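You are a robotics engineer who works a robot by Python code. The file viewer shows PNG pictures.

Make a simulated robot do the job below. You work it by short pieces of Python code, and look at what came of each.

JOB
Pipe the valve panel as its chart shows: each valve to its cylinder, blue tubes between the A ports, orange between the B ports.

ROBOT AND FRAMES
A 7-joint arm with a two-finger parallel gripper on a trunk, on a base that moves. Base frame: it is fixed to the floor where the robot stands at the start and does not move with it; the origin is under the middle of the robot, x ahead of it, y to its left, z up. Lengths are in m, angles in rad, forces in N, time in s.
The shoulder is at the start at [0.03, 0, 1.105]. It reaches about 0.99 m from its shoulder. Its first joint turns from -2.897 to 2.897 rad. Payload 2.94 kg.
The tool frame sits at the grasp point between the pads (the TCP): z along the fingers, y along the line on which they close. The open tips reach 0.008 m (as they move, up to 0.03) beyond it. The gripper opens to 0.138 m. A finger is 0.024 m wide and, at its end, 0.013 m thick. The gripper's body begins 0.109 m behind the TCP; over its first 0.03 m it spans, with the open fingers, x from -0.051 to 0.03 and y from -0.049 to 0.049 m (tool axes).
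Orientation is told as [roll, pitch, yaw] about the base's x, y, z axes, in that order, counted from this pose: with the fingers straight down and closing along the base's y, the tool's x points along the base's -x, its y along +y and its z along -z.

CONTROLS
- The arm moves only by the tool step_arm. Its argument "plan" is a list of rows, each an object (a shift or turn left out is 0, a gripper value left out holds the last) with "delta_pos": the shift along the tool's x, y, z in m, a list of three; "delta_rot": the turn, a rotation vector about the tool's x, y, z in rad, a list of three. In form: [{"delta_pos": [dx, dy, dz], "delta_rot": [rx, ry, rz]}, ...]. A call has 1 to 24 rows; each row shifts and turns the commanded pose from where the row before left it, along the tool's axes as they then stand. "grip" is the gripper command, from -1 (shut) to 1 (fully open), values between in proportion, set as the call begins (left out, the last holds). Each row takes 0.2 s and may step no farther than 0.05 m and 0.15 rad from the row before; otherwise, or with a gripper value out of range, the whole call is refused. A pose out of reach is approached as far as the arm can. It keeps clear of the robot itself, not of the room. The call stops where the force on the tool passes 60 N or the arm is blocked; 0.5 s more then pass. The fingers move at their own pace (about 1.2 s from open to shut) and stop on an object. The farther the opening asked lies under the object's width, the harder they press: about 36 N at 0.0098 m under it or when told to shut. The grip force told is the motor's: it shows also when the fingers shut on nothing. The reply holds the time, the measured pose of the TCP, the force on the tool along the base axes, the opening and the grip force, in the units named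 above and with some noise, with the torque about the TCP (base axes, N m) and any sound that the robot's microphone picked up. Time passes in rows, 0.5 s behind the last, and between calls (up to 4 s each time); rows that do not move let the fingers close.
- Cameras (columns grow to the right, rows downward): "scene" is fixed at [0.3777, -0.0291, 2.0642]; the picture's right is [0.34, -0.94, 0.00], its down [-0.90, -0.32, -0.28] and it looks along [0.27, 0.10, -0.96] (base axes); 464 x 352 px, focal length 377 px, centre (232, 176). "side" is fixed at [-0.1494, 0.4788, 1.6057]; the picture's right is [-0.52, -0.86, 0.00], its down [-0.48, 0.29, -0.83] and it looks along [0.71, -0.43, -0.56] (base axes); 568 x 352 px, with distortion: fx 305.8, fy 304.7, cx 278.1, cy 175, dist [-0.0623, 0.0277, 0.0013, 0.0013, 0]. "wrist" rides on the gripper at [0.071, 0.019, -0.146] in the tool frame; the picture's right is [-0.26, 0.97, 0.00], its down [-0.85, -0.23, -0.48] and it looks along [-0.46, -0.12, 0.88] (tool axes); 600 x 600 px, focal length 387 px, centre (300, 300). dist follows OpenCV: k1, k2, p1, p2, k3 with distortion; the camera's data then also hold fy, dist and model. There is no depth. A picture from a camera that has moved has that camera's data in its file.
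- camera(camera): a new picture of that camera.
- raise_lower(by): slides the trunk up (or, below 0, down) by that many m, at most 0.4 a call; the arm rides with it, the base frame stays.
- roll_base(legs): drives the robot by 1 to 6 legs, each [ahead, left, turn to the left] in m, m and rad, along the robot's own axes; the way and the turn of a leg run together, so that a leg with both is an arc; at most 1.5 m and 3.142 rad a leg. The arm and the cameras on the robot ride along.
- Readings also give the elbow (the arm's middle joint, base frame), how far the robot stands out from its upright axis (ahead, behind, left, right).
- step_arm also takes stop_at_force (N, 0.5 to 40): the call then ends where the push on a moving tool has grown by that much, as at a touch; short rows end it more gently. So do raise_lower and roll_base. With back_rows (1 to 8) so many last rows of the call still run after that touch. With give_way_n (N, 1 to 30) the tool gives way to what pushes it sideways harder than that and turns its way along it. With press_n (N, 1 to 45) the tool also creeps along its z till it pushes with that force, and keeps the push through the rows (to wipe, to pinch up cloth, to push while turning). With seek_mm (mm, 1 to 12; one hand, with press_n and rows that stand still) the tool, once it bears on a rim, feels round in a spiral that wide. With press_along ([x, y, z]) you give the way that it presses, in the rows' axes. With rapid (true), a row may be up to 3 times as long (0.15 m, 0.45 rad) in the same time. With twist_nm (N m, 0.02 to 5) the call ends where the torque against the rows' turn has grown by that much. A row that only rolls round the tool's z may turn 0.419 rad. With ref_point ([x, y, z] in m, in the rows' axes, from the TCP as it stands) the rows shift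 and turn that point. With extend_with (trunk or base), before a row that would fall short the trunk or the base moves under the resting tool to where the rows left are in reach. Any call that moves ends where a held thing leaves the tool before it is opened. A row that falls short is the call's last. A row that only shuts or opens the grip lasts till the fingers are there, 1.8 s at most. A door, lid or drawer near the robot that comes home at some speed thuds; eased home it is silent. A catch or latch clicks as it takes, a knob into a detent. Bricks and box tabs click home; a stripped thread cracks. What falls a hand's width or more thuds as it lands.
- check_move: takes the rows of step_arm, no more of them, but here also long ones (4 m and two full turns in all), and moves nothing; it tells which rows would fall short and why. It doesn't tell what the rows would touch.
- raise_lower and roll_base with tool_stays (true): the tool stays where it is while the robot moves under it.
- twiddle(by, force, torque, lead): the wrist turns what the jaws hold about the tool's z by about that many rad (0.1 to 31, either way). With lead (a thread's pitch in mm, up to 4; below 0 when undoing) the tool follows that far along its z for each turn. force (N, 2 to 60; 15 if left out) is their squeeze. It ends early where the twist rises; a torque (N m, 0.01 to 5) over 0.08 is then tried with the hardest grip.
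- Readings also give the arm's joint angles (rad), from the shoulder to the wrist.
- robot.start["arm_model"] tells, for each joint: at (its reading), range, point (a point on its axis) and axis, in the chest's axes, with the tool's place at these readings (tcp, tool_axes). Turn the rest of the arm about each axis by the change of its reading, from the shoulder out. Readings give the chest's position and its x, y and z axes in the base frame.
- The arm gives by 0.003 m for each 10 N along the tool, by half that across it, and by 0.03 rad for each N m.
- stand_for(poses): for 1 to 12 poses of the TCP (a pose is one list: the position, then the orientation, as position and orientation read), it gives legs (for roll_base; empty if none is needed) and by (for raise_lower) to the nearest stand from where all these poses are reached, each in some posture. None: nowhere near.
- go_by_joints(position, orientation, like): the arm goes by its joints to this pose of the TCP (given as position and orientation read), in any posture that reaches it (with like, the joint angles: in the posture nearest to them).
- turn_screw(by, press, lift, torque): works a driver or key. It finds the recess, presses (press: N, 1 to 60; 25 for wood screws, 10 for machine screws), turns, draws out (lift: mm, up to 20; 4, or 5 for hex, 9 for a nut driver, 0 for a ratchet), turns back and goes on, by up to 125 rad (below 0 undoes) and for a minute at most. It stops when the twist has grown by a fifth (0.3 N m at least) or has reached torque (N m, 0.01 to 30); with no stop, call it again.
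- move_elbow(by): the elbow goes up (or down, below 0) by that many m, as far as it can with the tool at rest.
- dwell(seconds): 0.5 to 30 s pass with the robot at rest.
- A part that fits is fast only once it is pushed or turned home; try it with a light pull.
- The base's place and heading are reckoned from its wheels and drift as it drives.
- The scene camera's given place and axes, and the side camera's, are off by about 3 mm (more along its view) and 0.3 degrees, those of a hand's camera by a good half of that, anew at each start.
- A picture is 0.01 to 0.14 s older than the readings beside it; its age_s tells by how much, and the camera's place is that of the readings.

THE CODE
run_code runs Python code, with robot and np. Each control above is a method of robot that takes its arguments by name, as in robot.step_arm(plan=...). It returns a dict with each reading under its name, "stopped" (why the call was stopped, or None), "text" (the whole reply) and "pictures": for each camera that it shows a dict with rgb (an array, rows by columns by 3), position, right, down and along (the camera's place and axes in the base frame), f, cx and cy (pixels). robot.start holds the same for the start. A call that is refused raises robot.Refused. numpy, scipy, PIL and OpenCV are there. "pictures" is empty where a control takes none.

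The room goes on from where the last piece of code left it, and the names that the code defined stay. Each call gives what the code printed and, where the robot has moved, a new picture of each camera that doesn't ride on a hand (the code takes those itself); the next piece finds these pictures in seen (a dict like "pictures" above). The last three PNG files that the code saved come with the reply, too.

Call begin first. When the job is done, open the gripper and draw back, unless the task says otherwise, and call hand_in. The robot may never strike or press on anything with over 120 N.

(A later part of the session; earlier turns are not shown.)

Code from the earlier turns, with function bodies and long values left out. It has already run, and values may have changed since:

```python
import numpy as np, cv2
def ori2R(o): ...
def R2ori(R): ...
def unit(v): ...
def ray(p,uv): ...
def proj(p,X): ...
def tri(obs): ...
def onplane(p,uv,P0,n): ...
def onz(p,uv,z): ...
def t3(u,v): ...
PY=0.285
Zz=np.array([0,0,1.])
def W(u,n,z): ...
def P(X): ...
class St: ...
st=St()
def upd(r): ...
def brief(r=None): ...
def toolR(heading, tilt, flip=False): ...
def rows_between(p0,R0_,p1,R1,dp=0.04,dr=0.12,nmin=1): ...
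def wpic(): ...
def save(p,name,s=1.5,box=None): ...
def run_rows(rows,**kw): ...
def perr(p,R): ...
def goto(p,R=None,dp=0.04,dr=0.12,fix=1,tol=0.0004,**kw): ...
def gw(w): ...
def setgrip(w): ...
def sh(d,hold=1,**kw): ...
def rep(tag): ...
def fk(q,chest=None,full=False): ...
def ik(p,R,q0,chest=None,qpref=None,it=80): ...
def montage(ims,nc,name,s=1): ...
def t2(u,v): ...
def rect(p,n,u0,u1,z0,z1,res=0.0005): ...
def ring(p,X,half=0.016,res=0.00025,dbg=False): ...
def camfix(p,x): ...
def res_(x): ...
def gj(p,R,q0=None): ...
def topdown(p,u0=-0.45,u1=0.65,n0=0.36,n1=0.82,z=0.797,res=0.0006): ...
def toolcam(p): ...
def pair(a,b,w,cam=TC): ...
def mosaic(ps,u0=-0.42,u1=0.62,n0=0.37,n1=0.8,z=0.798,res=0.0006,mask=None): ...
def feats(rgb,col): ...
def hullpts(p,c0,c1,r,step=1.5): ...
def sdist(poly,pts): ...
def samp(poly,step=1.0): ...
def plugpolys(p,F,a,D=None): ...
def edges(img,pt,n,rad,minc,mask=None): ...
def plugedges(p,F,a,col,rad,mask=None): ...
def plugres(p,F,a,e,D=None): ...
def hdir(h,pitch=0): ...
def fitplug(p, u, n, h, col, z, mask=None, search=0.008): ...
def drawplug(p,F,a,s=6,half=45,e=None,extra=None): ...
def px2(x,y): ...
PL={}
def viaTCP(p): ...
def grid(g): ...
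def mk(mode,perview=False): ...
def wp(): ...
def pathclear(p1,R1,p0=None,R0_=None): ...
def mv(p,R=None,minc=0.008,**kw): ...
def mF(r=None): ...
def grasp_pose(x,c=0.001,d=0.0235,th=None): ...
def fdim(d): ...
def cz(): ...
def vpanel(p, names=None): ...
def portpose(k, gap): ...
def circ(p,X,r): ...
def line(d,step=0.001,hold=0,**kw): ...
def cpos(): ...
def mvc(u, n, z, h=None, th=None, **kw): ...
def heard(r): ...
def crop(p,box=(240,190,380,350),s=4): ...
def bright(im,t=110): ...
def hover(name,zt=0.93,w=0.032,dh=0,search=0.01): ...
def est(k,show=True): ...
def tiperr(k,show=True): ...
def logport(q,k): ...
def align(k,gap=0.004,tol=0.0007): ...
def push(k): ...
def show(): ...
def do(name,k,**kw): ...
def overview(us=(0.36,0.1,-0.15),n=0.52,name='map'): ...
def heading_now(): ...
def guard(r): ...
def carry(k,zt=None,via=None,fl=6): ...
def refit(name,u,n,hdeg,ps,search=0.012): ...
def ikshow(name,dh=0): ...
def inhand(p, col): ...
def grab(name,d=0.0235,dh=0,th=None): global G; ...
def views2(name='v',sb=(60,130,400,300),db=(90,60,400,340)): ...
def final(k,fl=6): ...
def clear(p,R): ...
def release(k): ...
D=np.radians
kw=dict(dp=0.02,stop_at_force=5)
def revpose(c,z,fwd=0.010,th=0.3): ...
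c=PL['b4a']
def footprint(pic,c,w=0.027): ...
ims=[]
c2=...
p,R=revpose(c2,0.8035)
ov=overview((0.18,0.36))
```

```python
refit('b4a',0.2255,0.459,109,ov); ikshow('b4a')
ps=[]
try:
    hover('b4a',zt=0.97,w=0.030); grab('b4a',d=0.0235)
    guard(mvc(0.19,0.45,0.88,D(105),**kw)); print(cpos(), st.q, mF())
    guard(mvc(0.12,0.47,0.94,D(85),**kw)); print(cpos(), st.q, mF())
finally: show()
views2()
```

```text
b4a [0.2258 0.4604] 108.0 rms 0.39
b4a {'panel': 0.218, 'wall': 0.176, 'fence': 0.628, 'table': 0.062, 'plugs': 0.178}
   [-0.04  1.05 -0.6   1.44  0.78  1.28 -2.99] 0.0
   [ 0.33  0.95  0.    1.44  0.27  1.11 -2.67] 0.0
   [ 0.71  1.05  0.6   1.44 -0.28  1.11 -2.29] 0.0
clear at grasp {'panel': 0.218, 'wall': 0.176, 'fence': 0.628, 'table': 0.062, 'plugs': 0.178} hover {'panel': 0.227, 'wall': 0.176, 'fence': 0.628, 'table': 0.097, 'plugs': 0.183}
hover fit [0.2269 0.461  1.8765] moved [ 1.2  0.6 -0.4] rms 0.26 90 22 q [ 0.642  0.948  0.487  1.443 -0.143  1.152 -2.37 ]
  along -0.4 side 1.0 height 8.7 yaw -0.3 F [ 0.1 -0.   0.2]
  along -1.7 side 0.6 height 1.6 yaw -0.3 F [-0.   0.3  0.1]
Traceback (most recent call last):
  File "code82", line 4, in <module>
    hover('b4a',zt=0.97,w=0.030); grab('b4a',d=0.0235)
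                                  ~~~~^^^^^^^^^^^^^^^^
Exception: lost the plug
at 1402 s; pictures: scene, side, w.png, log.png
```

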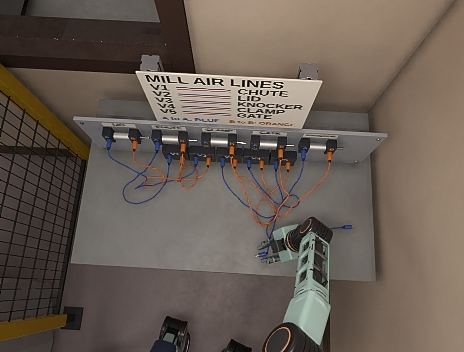

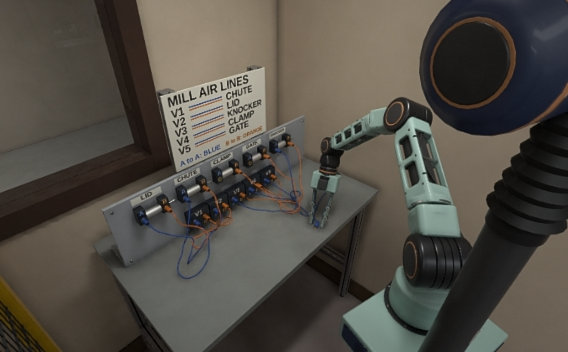

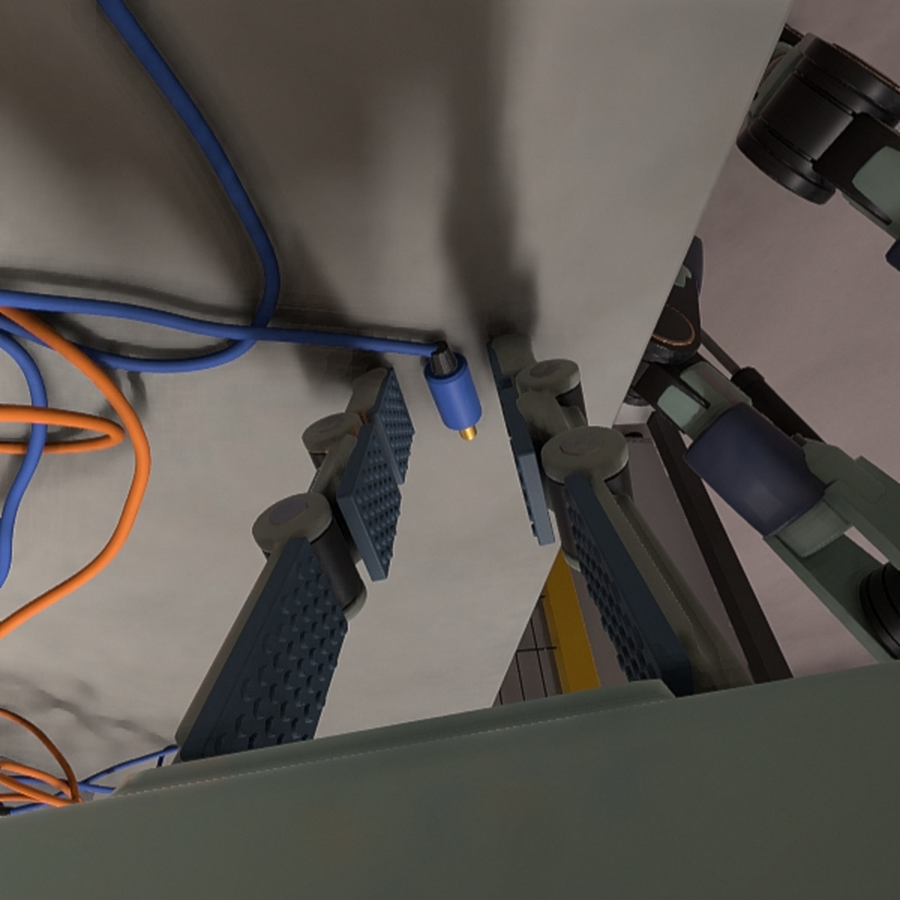

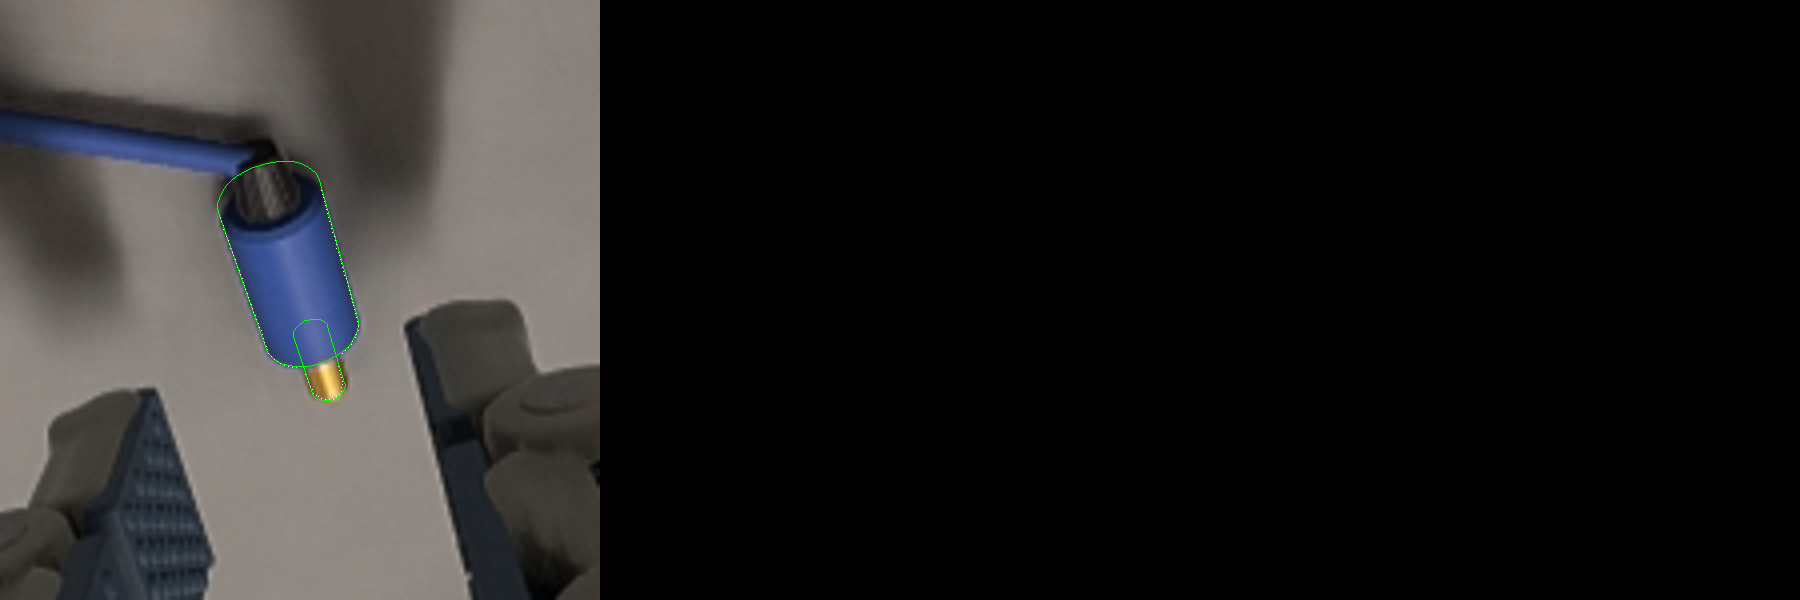

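```python
print(cpos(), mF(), PL['b4a'])
try:
    grab('b4a',d=0.0235)
    guard(mvc(0.19,0.45,0.88,D(105),**kw)); print(cpos(), st.q, mF())
    guard(mvc(0.12,0.47,0.94,D(85),**kw)); print(cpos(), st.q, mF())
finally: show()
views2()
```

```text
[0.2376 0.4641 0.8005] [-0.229  -0.1413  0.26  ] [0.2269 0.461  1.8765]
  along -0.1 side 1.4 height 10.6 yaw 0.1 F [ 0.   0.1 -0.1]
  along 0.4 side -1.2 height 1.6 yaw 0.3 F [-0.  -0.2 -0.1]
held 0.0132 0.0132 [-0.0121  0.      0.0326] [-0.9109  0.      0.4126] slide -0.0 mm (score 57)
[0.1938 0.4502 0.8783] [ 0.667  0.791  0.534  1.63  -0.077  1.098 -2.285] [ 0.9267 -1.1051 -0.2   ]
[0.1172 0.4684 0.9402] [ 0.628  0.569  0.574  1.812  0.119  0.977 -1.957] [ 0.9762  0.1308 -0.3   ]
at 1416 s; pictures: scene, side, log.png, v1.png, v2.png
```

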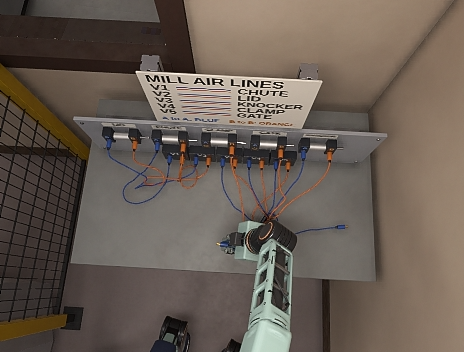

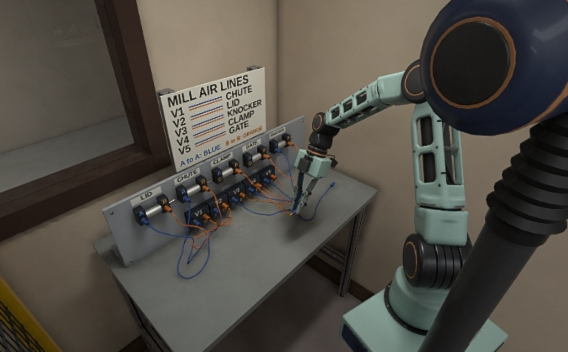

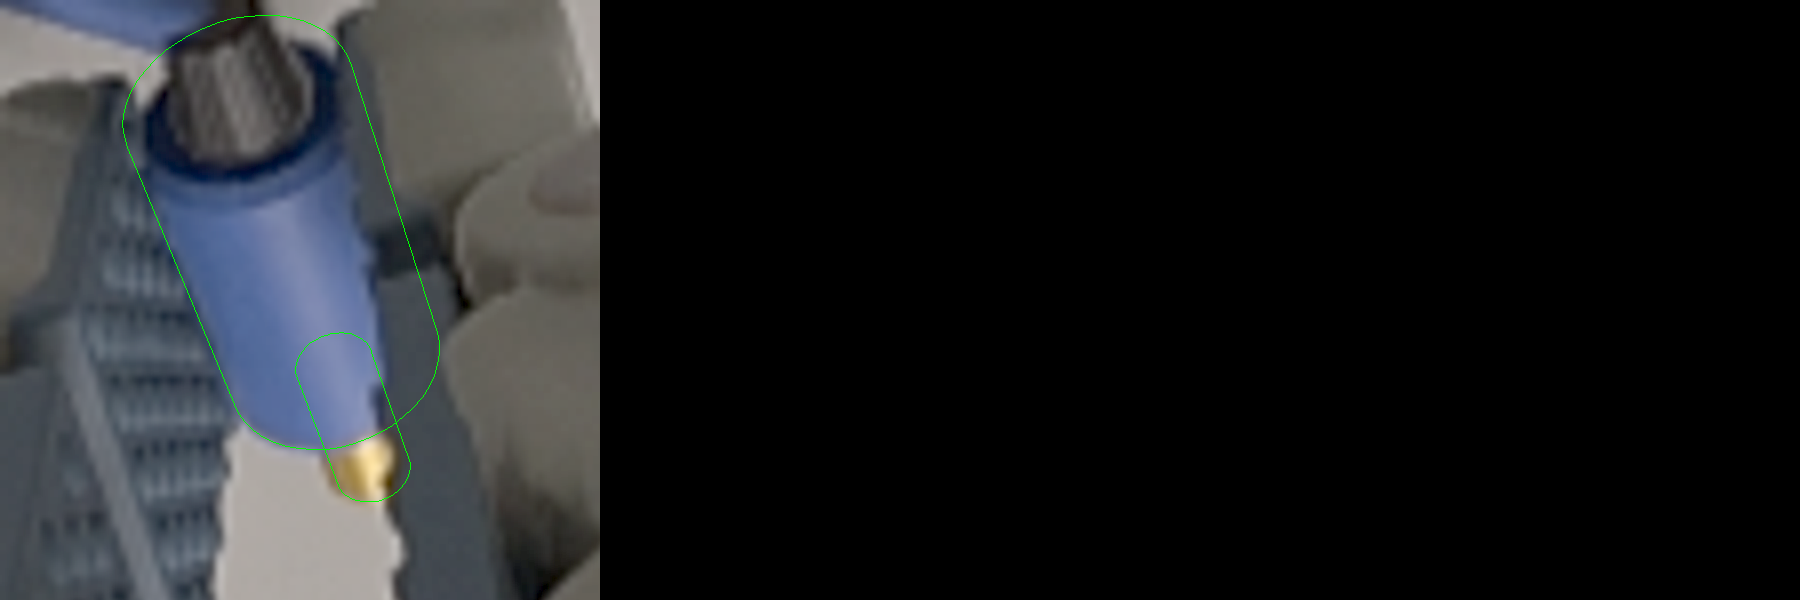

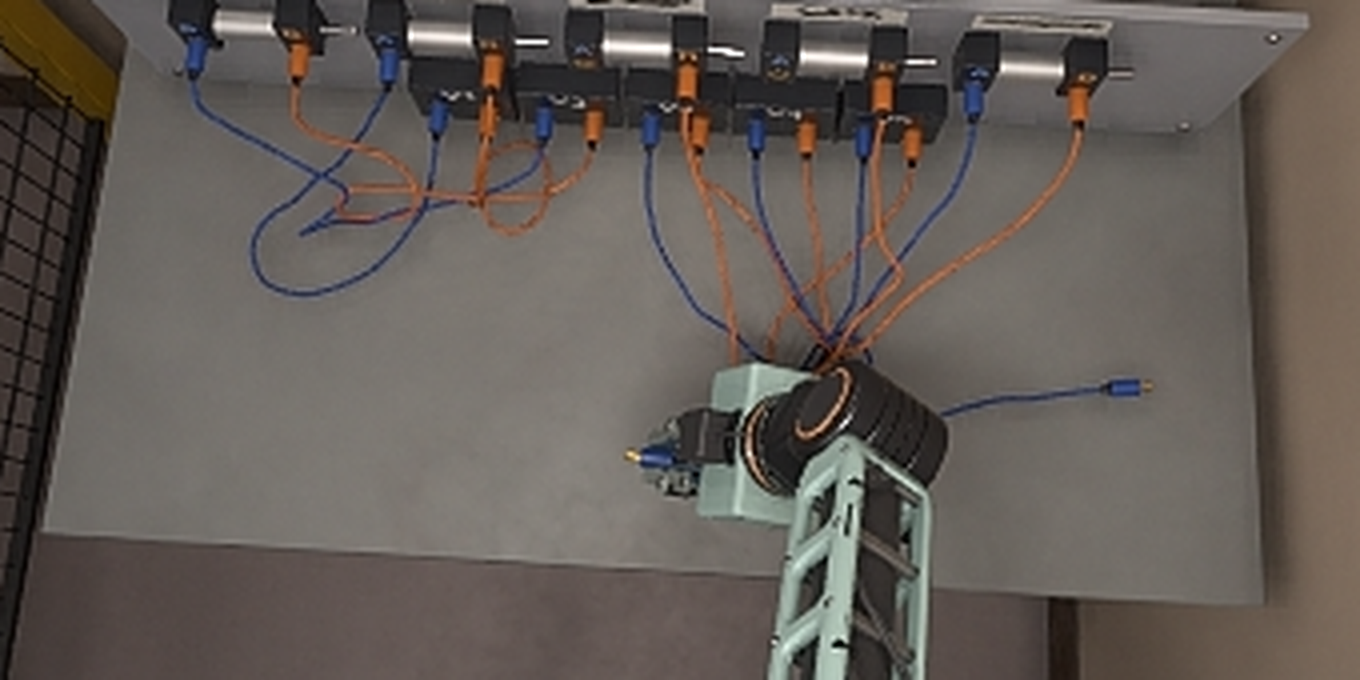

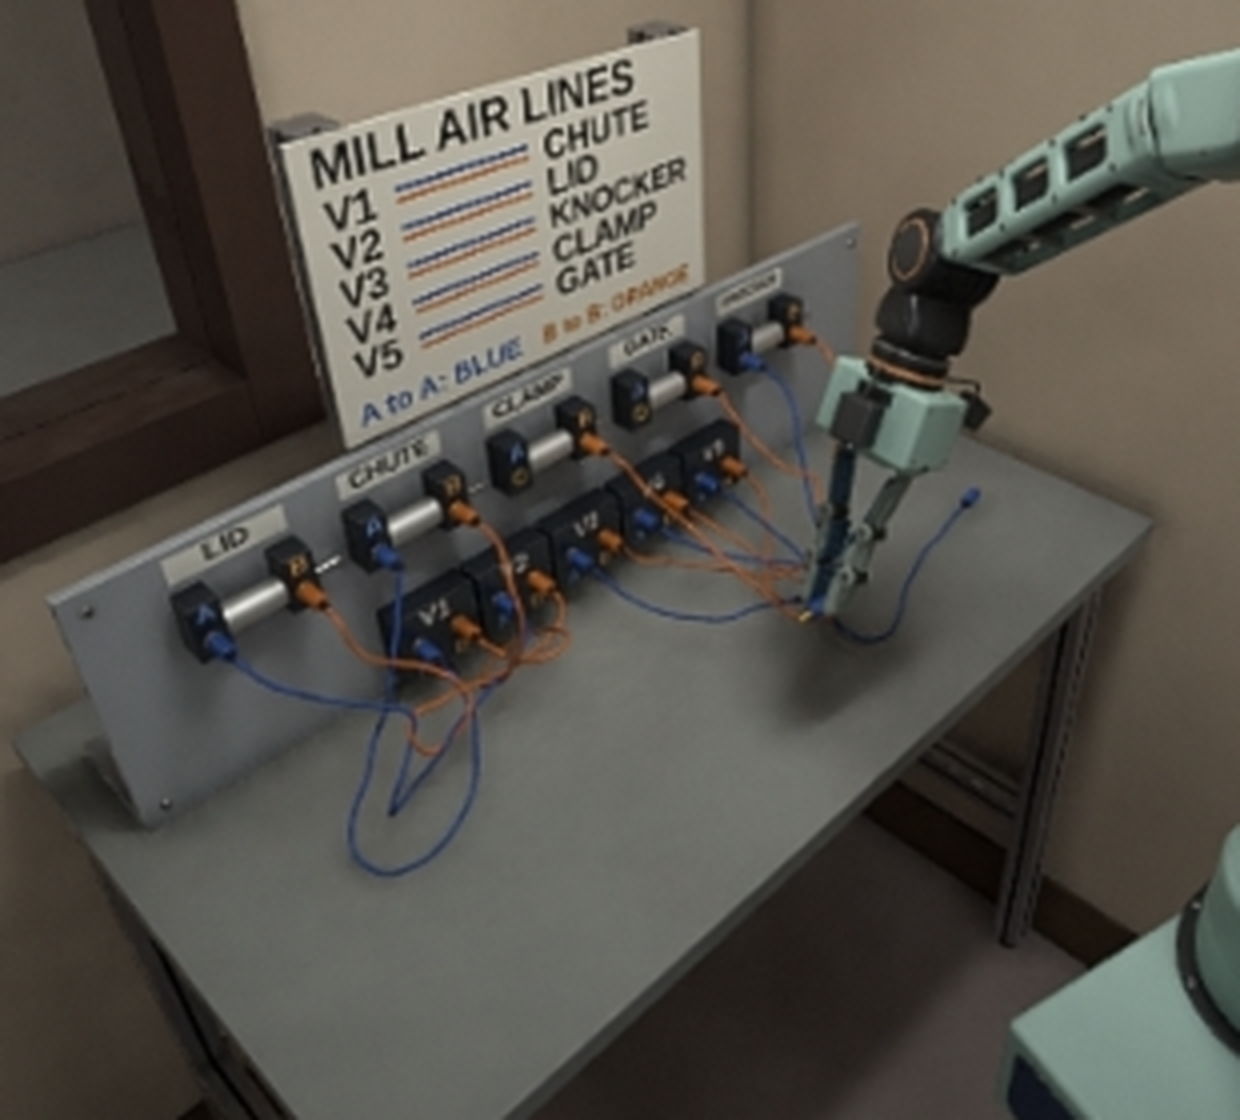

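```python
ps=[]
try:
    guard(mvc(0.08,0.55,0.975,D(55),**kw)); upd(robot.dwell(seconds=0.5)); print(cpos(), st.q, mF()); ps.append(wp())
    guard(mvc(0.06,0.61,0.99,D(25),**kw)); upd(robot.dwell(seconds=0.5)); print(cpos(), st.q, mF()); ps.append(wp())
    guard(mvc(0.04,0.645,0.99,D(0),**kw)); upd(robot.dwell(seconds=0.5)); print(cpos(), st.q, mF()); ps.append(wp())
finally:
    if ps: save(np.hstack([bright(p['rgb']) for p in ps]),'w',1)
views2()
```

```text
[0.0806 0.5512 0.9753] [ 0.449  0.496  0.497  1.78   0.246  0.796 -1.421] [-0.1426 -0.1666 -0.06  ]
[0.061  0.6114 0.9908] [ 0.15   0.461  0.297  1.733  0.194  0.634 -0.768] [ 0.2505  0.0725 -0.42  ]
[0.038  0.6458 0.9902] [-0.236  0.476 -0.005  1.686  0.024  0.559 -0.066] [ 0.3766 -0.1729 -0.52  ]
at 1428 s; pictures: scene, side, w.png, v1.png, v2.png
```

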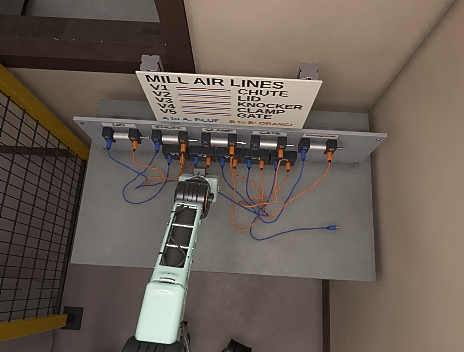

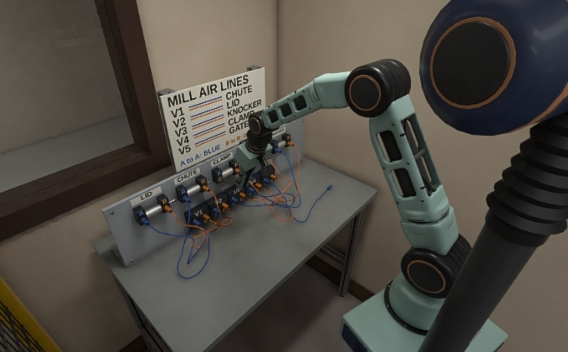

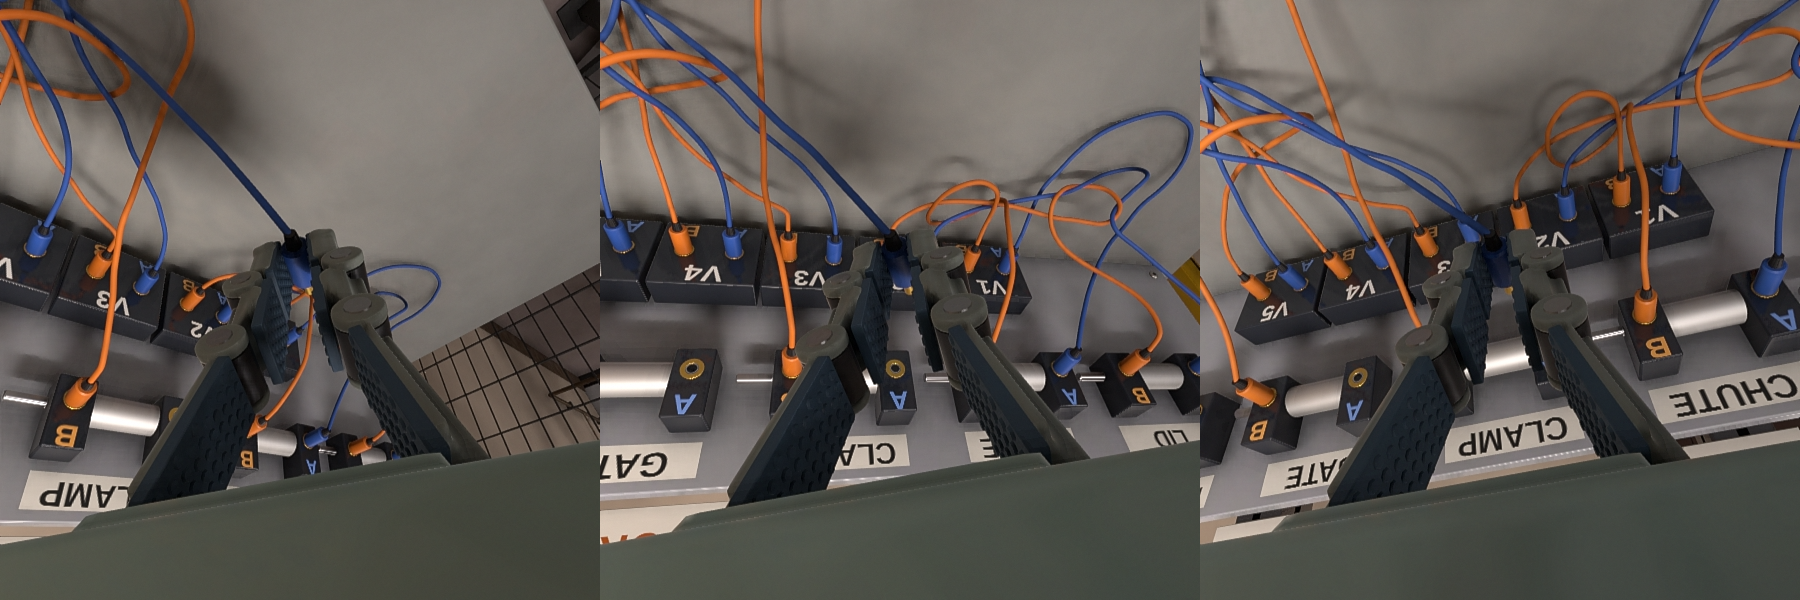

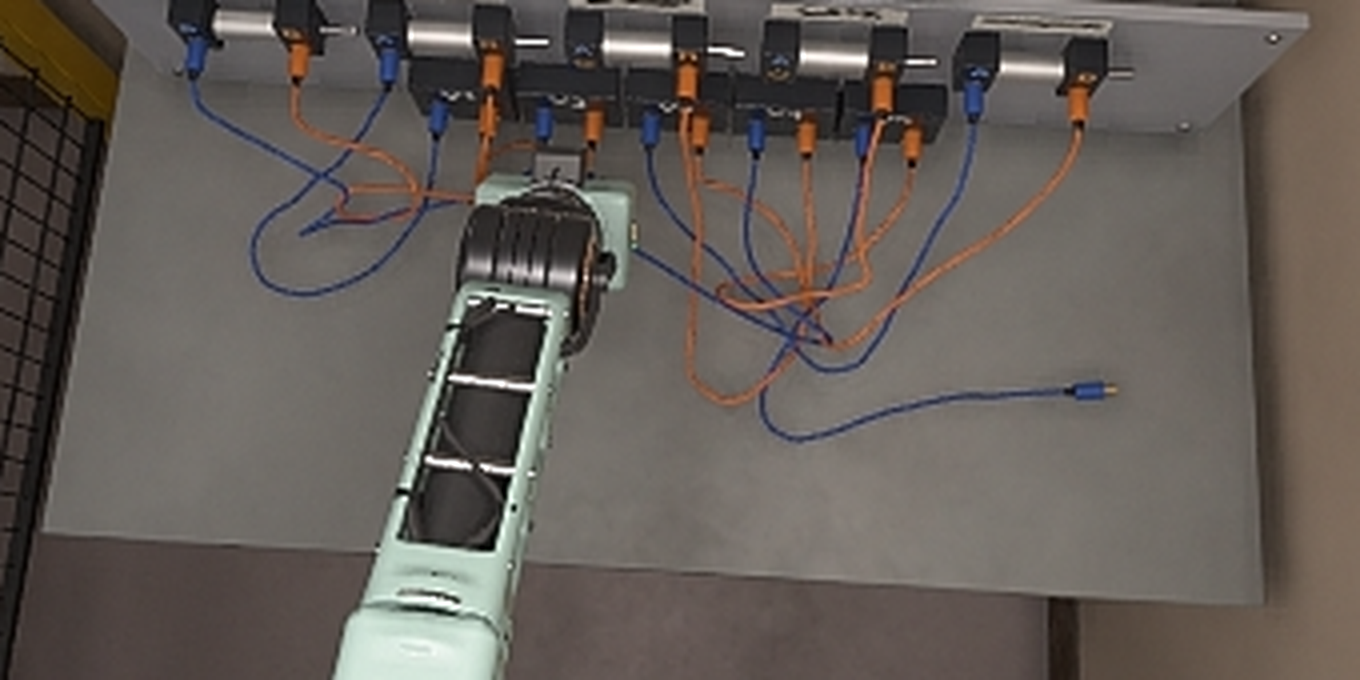

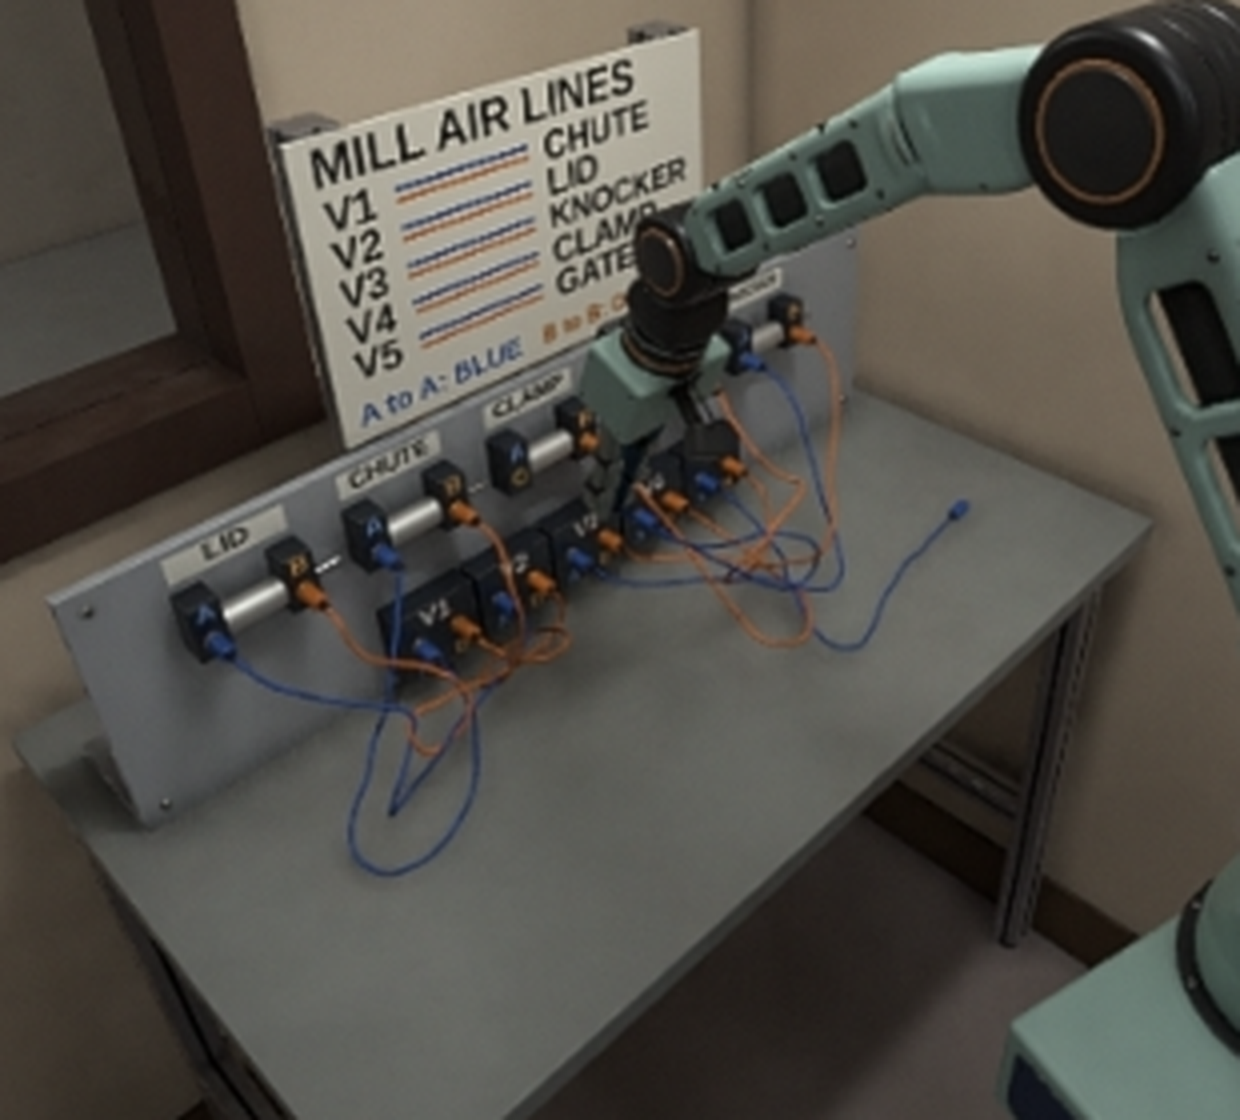

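```python
k='CLAMPA'
try:
    final(k,5); align(k); push(k); release(k)
finally: show()
```

```text
at CLAMPA q [-0.251  0.689  0.     1.388  0.024  0.639 -0.051] {'panel': 0.067, 'wall': 0.519, 'fence': 0.396, 'table': 0.231, 'plugs': 0.051} F [ 0.3  0.  -0.2]
 tip tcp [ 0.  -9.3  1. ] vis [-1.6 -8.8  0.3] 1 rings; F [ 0.3  0.  -0.2] w 0.0132 []
 tip tcp [ 1.  -3.   0.6] vis [ 0.9 -4.   0.2] 1 rings; F [0.2 0.  0. ] w 0.0132 []
 tip tcp [ 0.9 -3.   0.6] vis [ 0.9 -4.   0.2] 1 rings; F [-0.1 -0.2  0. ] w 0.0132 []
 tip tcp [ 0.7 -4.4  1. ] vis [ 1.1 -2.8 -1.1] 1 rings; F [ 0.3 -0.2 -0.2] w 0.0132 []
 tip tcp [ 0.3 -5.4  1.1] vis [-0.7 -4.7  0.6] 1 rings; F [ 0.3 -0.2 -0.1] w 0.0132 []
 tip tcp [-0.1 -4.9 -0.5] vis [ 0.1 -4.2 -1. ] 1 rings; F [-0.1 -0.1 -0.2] w 0.0132 []
 tip tcp [ 0.  -5.7  1.3] vis [-0.4 -4.7  0.5] 1 rings; F [ 0.2  0.2 -0.2] w 0.0132 []
 tip tcp [0.9 3.6 0.1] vis [ 0.9  5.6 -0. ] 1 rings; F [ 0.5 -0.9 -1. ] w 0.0132 []
 tip tcp [1.  3.6 0.1] vis [0.4 5.3 0.3] 1 rings; F [ 1.1 -4.8  0. ] w 0.0132 []
 tip tcp [0.9 4.  0.1] vis [-0.   5.2  0.4] 1 rings; F [ 0.1 -7.1  0.6] w 0.0132 []
 tip tcp [-0.4  5.   0.3] vis [-0.4  5.4  0.7] 1 rings; F [ 1.2 -9.2  1.6] w 0.0132 []
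 tip tcp [0.8 6.8 0.7] vis [-0.2  6.7  0.3] 1 rings; F [  0.2 -11.7   2.2] w 0.0132 []
 tip tcp [0.8 8.9 1.1] vis [ 0.2 10.3  0.3] 1 rings; F [ 0.5 -9.1  1.9] w 0.0132 ['heard: snap']
 tip tcp [ 0.2 11.   0.2] vis [-0.5 10.3  0.6] 1 rings; F [  0.4 -12.8   2.4] w 0.0132 []
 tip tcp [ 0.3 11.   0.1] vis [ 0.1 10.8  0.3] 1 rings; F [  0.4 -16.8   1.1] w 0.0132 []
 tip tcp [ 0.3 11.   0.2] vis [-0.4 10.5  0.7] 1 rings; F [ 0.1 -4.1  0. ] w 0.0132 []
 tip tcp [ 0.1 10.9  0.3] vis [ 0.8 11.4 -0.2] 1 rings; F [-0.1 -1.1 -0.8] w 0.0132 []
 tip tcp [ 0.1 10.9  0.3] vis [-0.2 10.7  0.4] 1 rings; F [ 0.6  3.6 -2.1] w 0.0132 []
 tip tcp [ 0.4 10.1  0.7] vis [ 0.8 11.5 -0.3] 1 rings; F [ 1.1  5.8 -2. ] w 0.0132 []
DONE CLAMPA b4a pull 5.8
at 1459 s; pictures: scene, side, log.png
```

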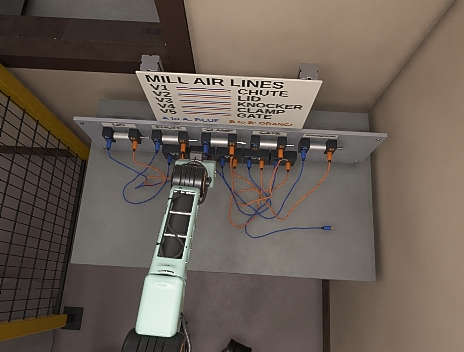

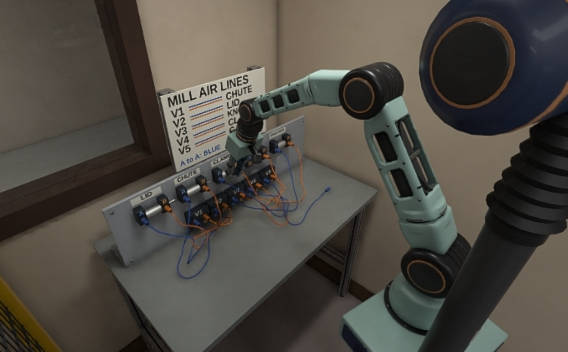

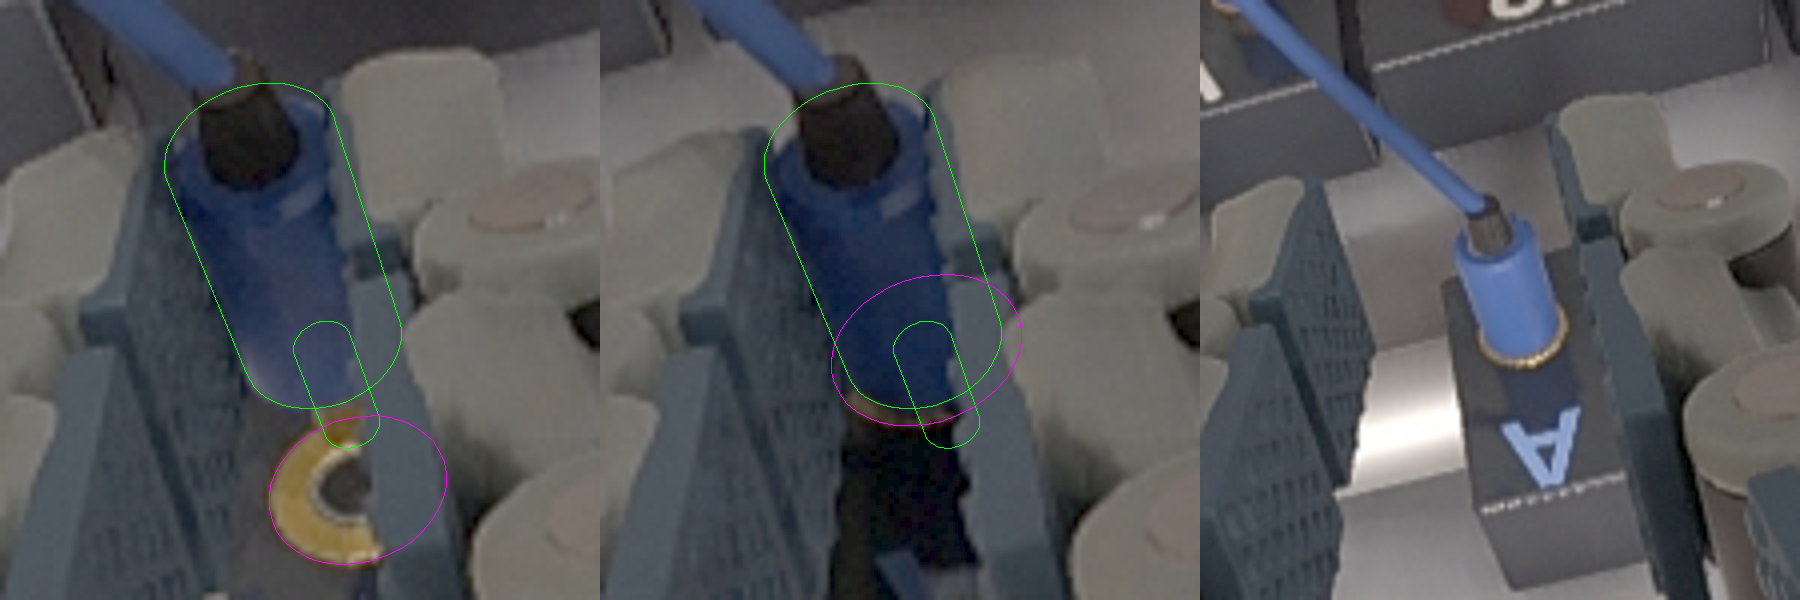

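```python
ov=overview((0.15,0.40))
save(mosaic([ov[0]],0.0,0.40,0.45,0.80,z=0.83,res=0.0004),'m2',1)
```

```text
at 1465 s; pictures: scene, side, map.png, m2.png
```

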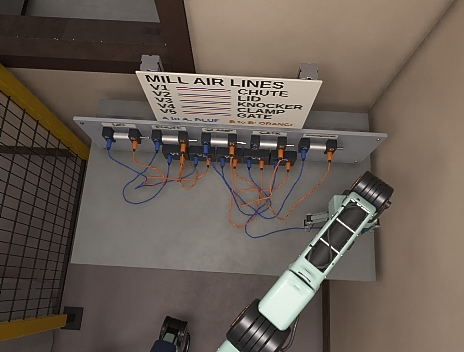

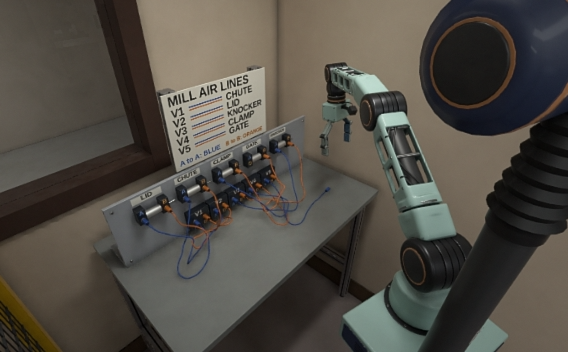

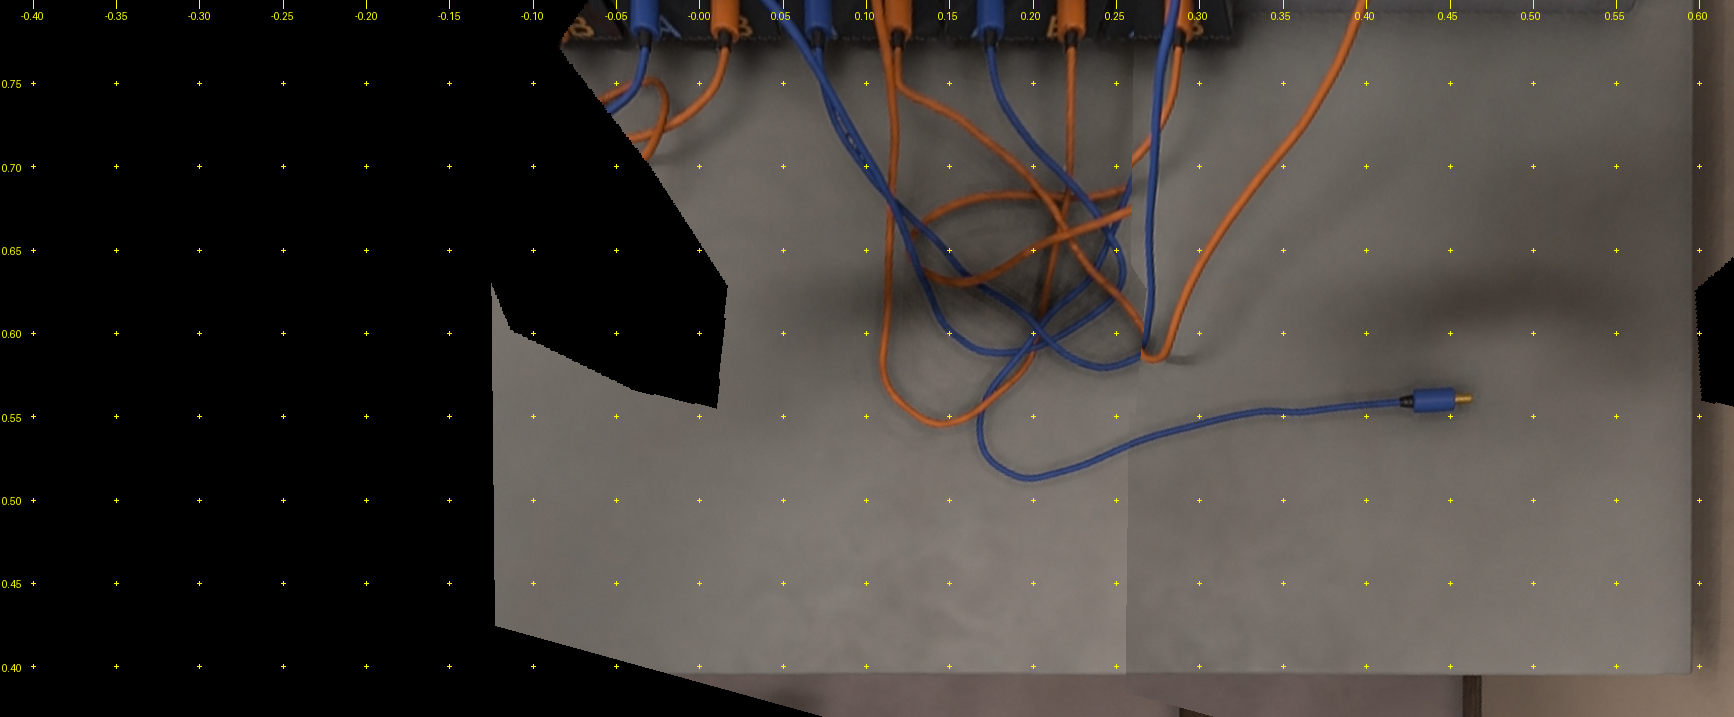

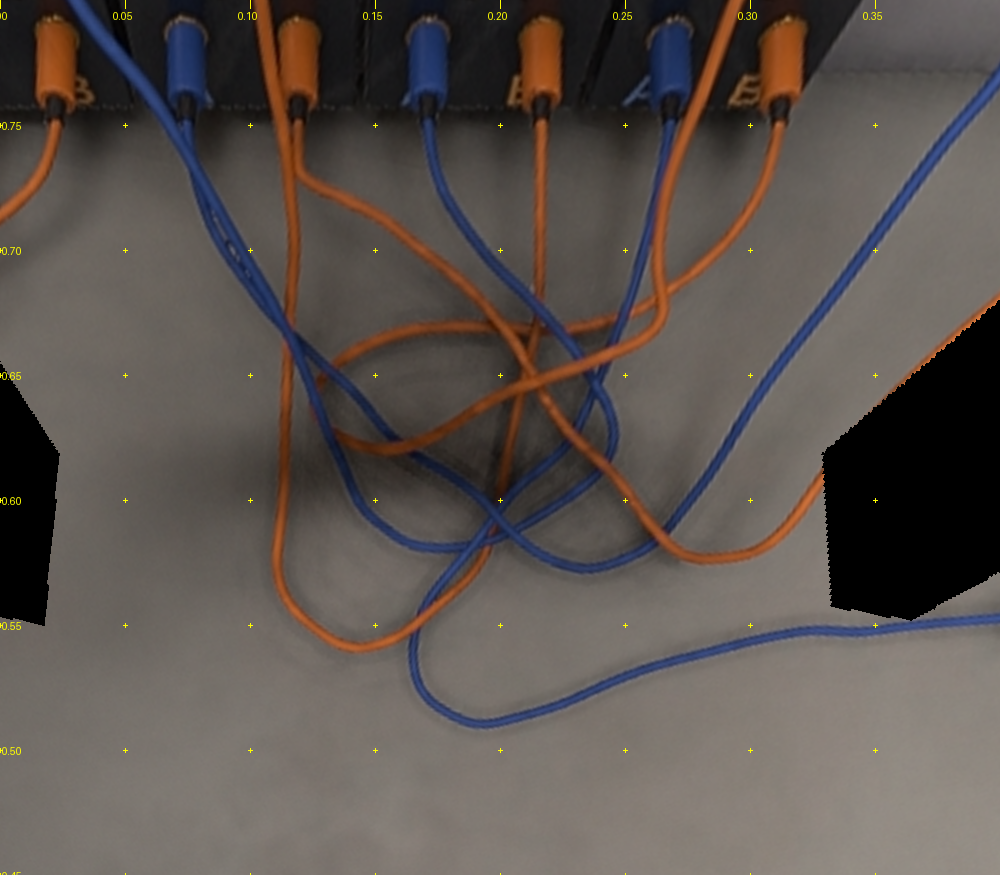

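```python
refit('b5b',0.441,0.560,-86,ov); ikshow('b5b')
ps=[]
try:
    hover('b5b',zt=0.97); grab('b5b',d=0.0235)
    guard(mvc(0.43,0.54,0.89,D(-80),**kw)); print(cpos(), st.q, mF())
    guard(mvc(0.35,0.53,0.99,D(-50),**kw)); print(cpos(), st.q, mF())
finally: show()
views2()
```

```text
b5b [0.4388 0.5594] -87.1 rms 0.36
b5b {'panel': 0.152, 'wall': 0.151, 'fence': 0.665, 'table': 0.062, 'plugs': 0.117}
   [-0.09  1.12 -0.6   1.28  0.27  0.63  0.89] 0.0
   [ 0.25  1.03 -0.    1.28 -0.57  0.68  1.41] 0.0
   [ 0.59  1.12  0.6   1.28 -1.2   0.93  1.69] 0.0
clear at grasp {'panel': 0.152, 'wall': 0.151, 'fence': 0.665, 'table': 0.062, 'plugs': 0.117} hover {'panel': 0.152, 'wall': 0.151, 'fence': 0.665, 'table': 0.097, 'plugs': 0.118}
hover fit [ 0.4379  0.5593 -1.5159] moved [-0.9 -0.1  0.2] rms 0.26 94 21 q [-0.07   1.035 -0.548  1.302  0.173  0.661  0.93 ]
  along 0.7 side -0.3 height 8.1 yaw -0.4 F [ 0.3 -0.   0.2]
  along 0.3 side -0.1 height 1.9 yaw -0.5 F [0.4 0.3 0.2]
held 0.0134 0.0134 [-0.012   0.      0.0327] [-0.9139  0.      0.406 ] slide 0.2 mm (score 45)
[0.4274 0.5403 0.8917] [-0.047  0.873 -0.518  1.419  0.131  0.635  0.773] [-0.5079  0.0446  0.1   ]
[0.3513 0.53   0.9868] [-0.003  0.485 -0.335  1.712  0.037  0.562  0.297] [-0.22   -0.0397  0.3   ]
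at 1486 s; pictures: scene, side, log.png, v1.png, v2.png
```

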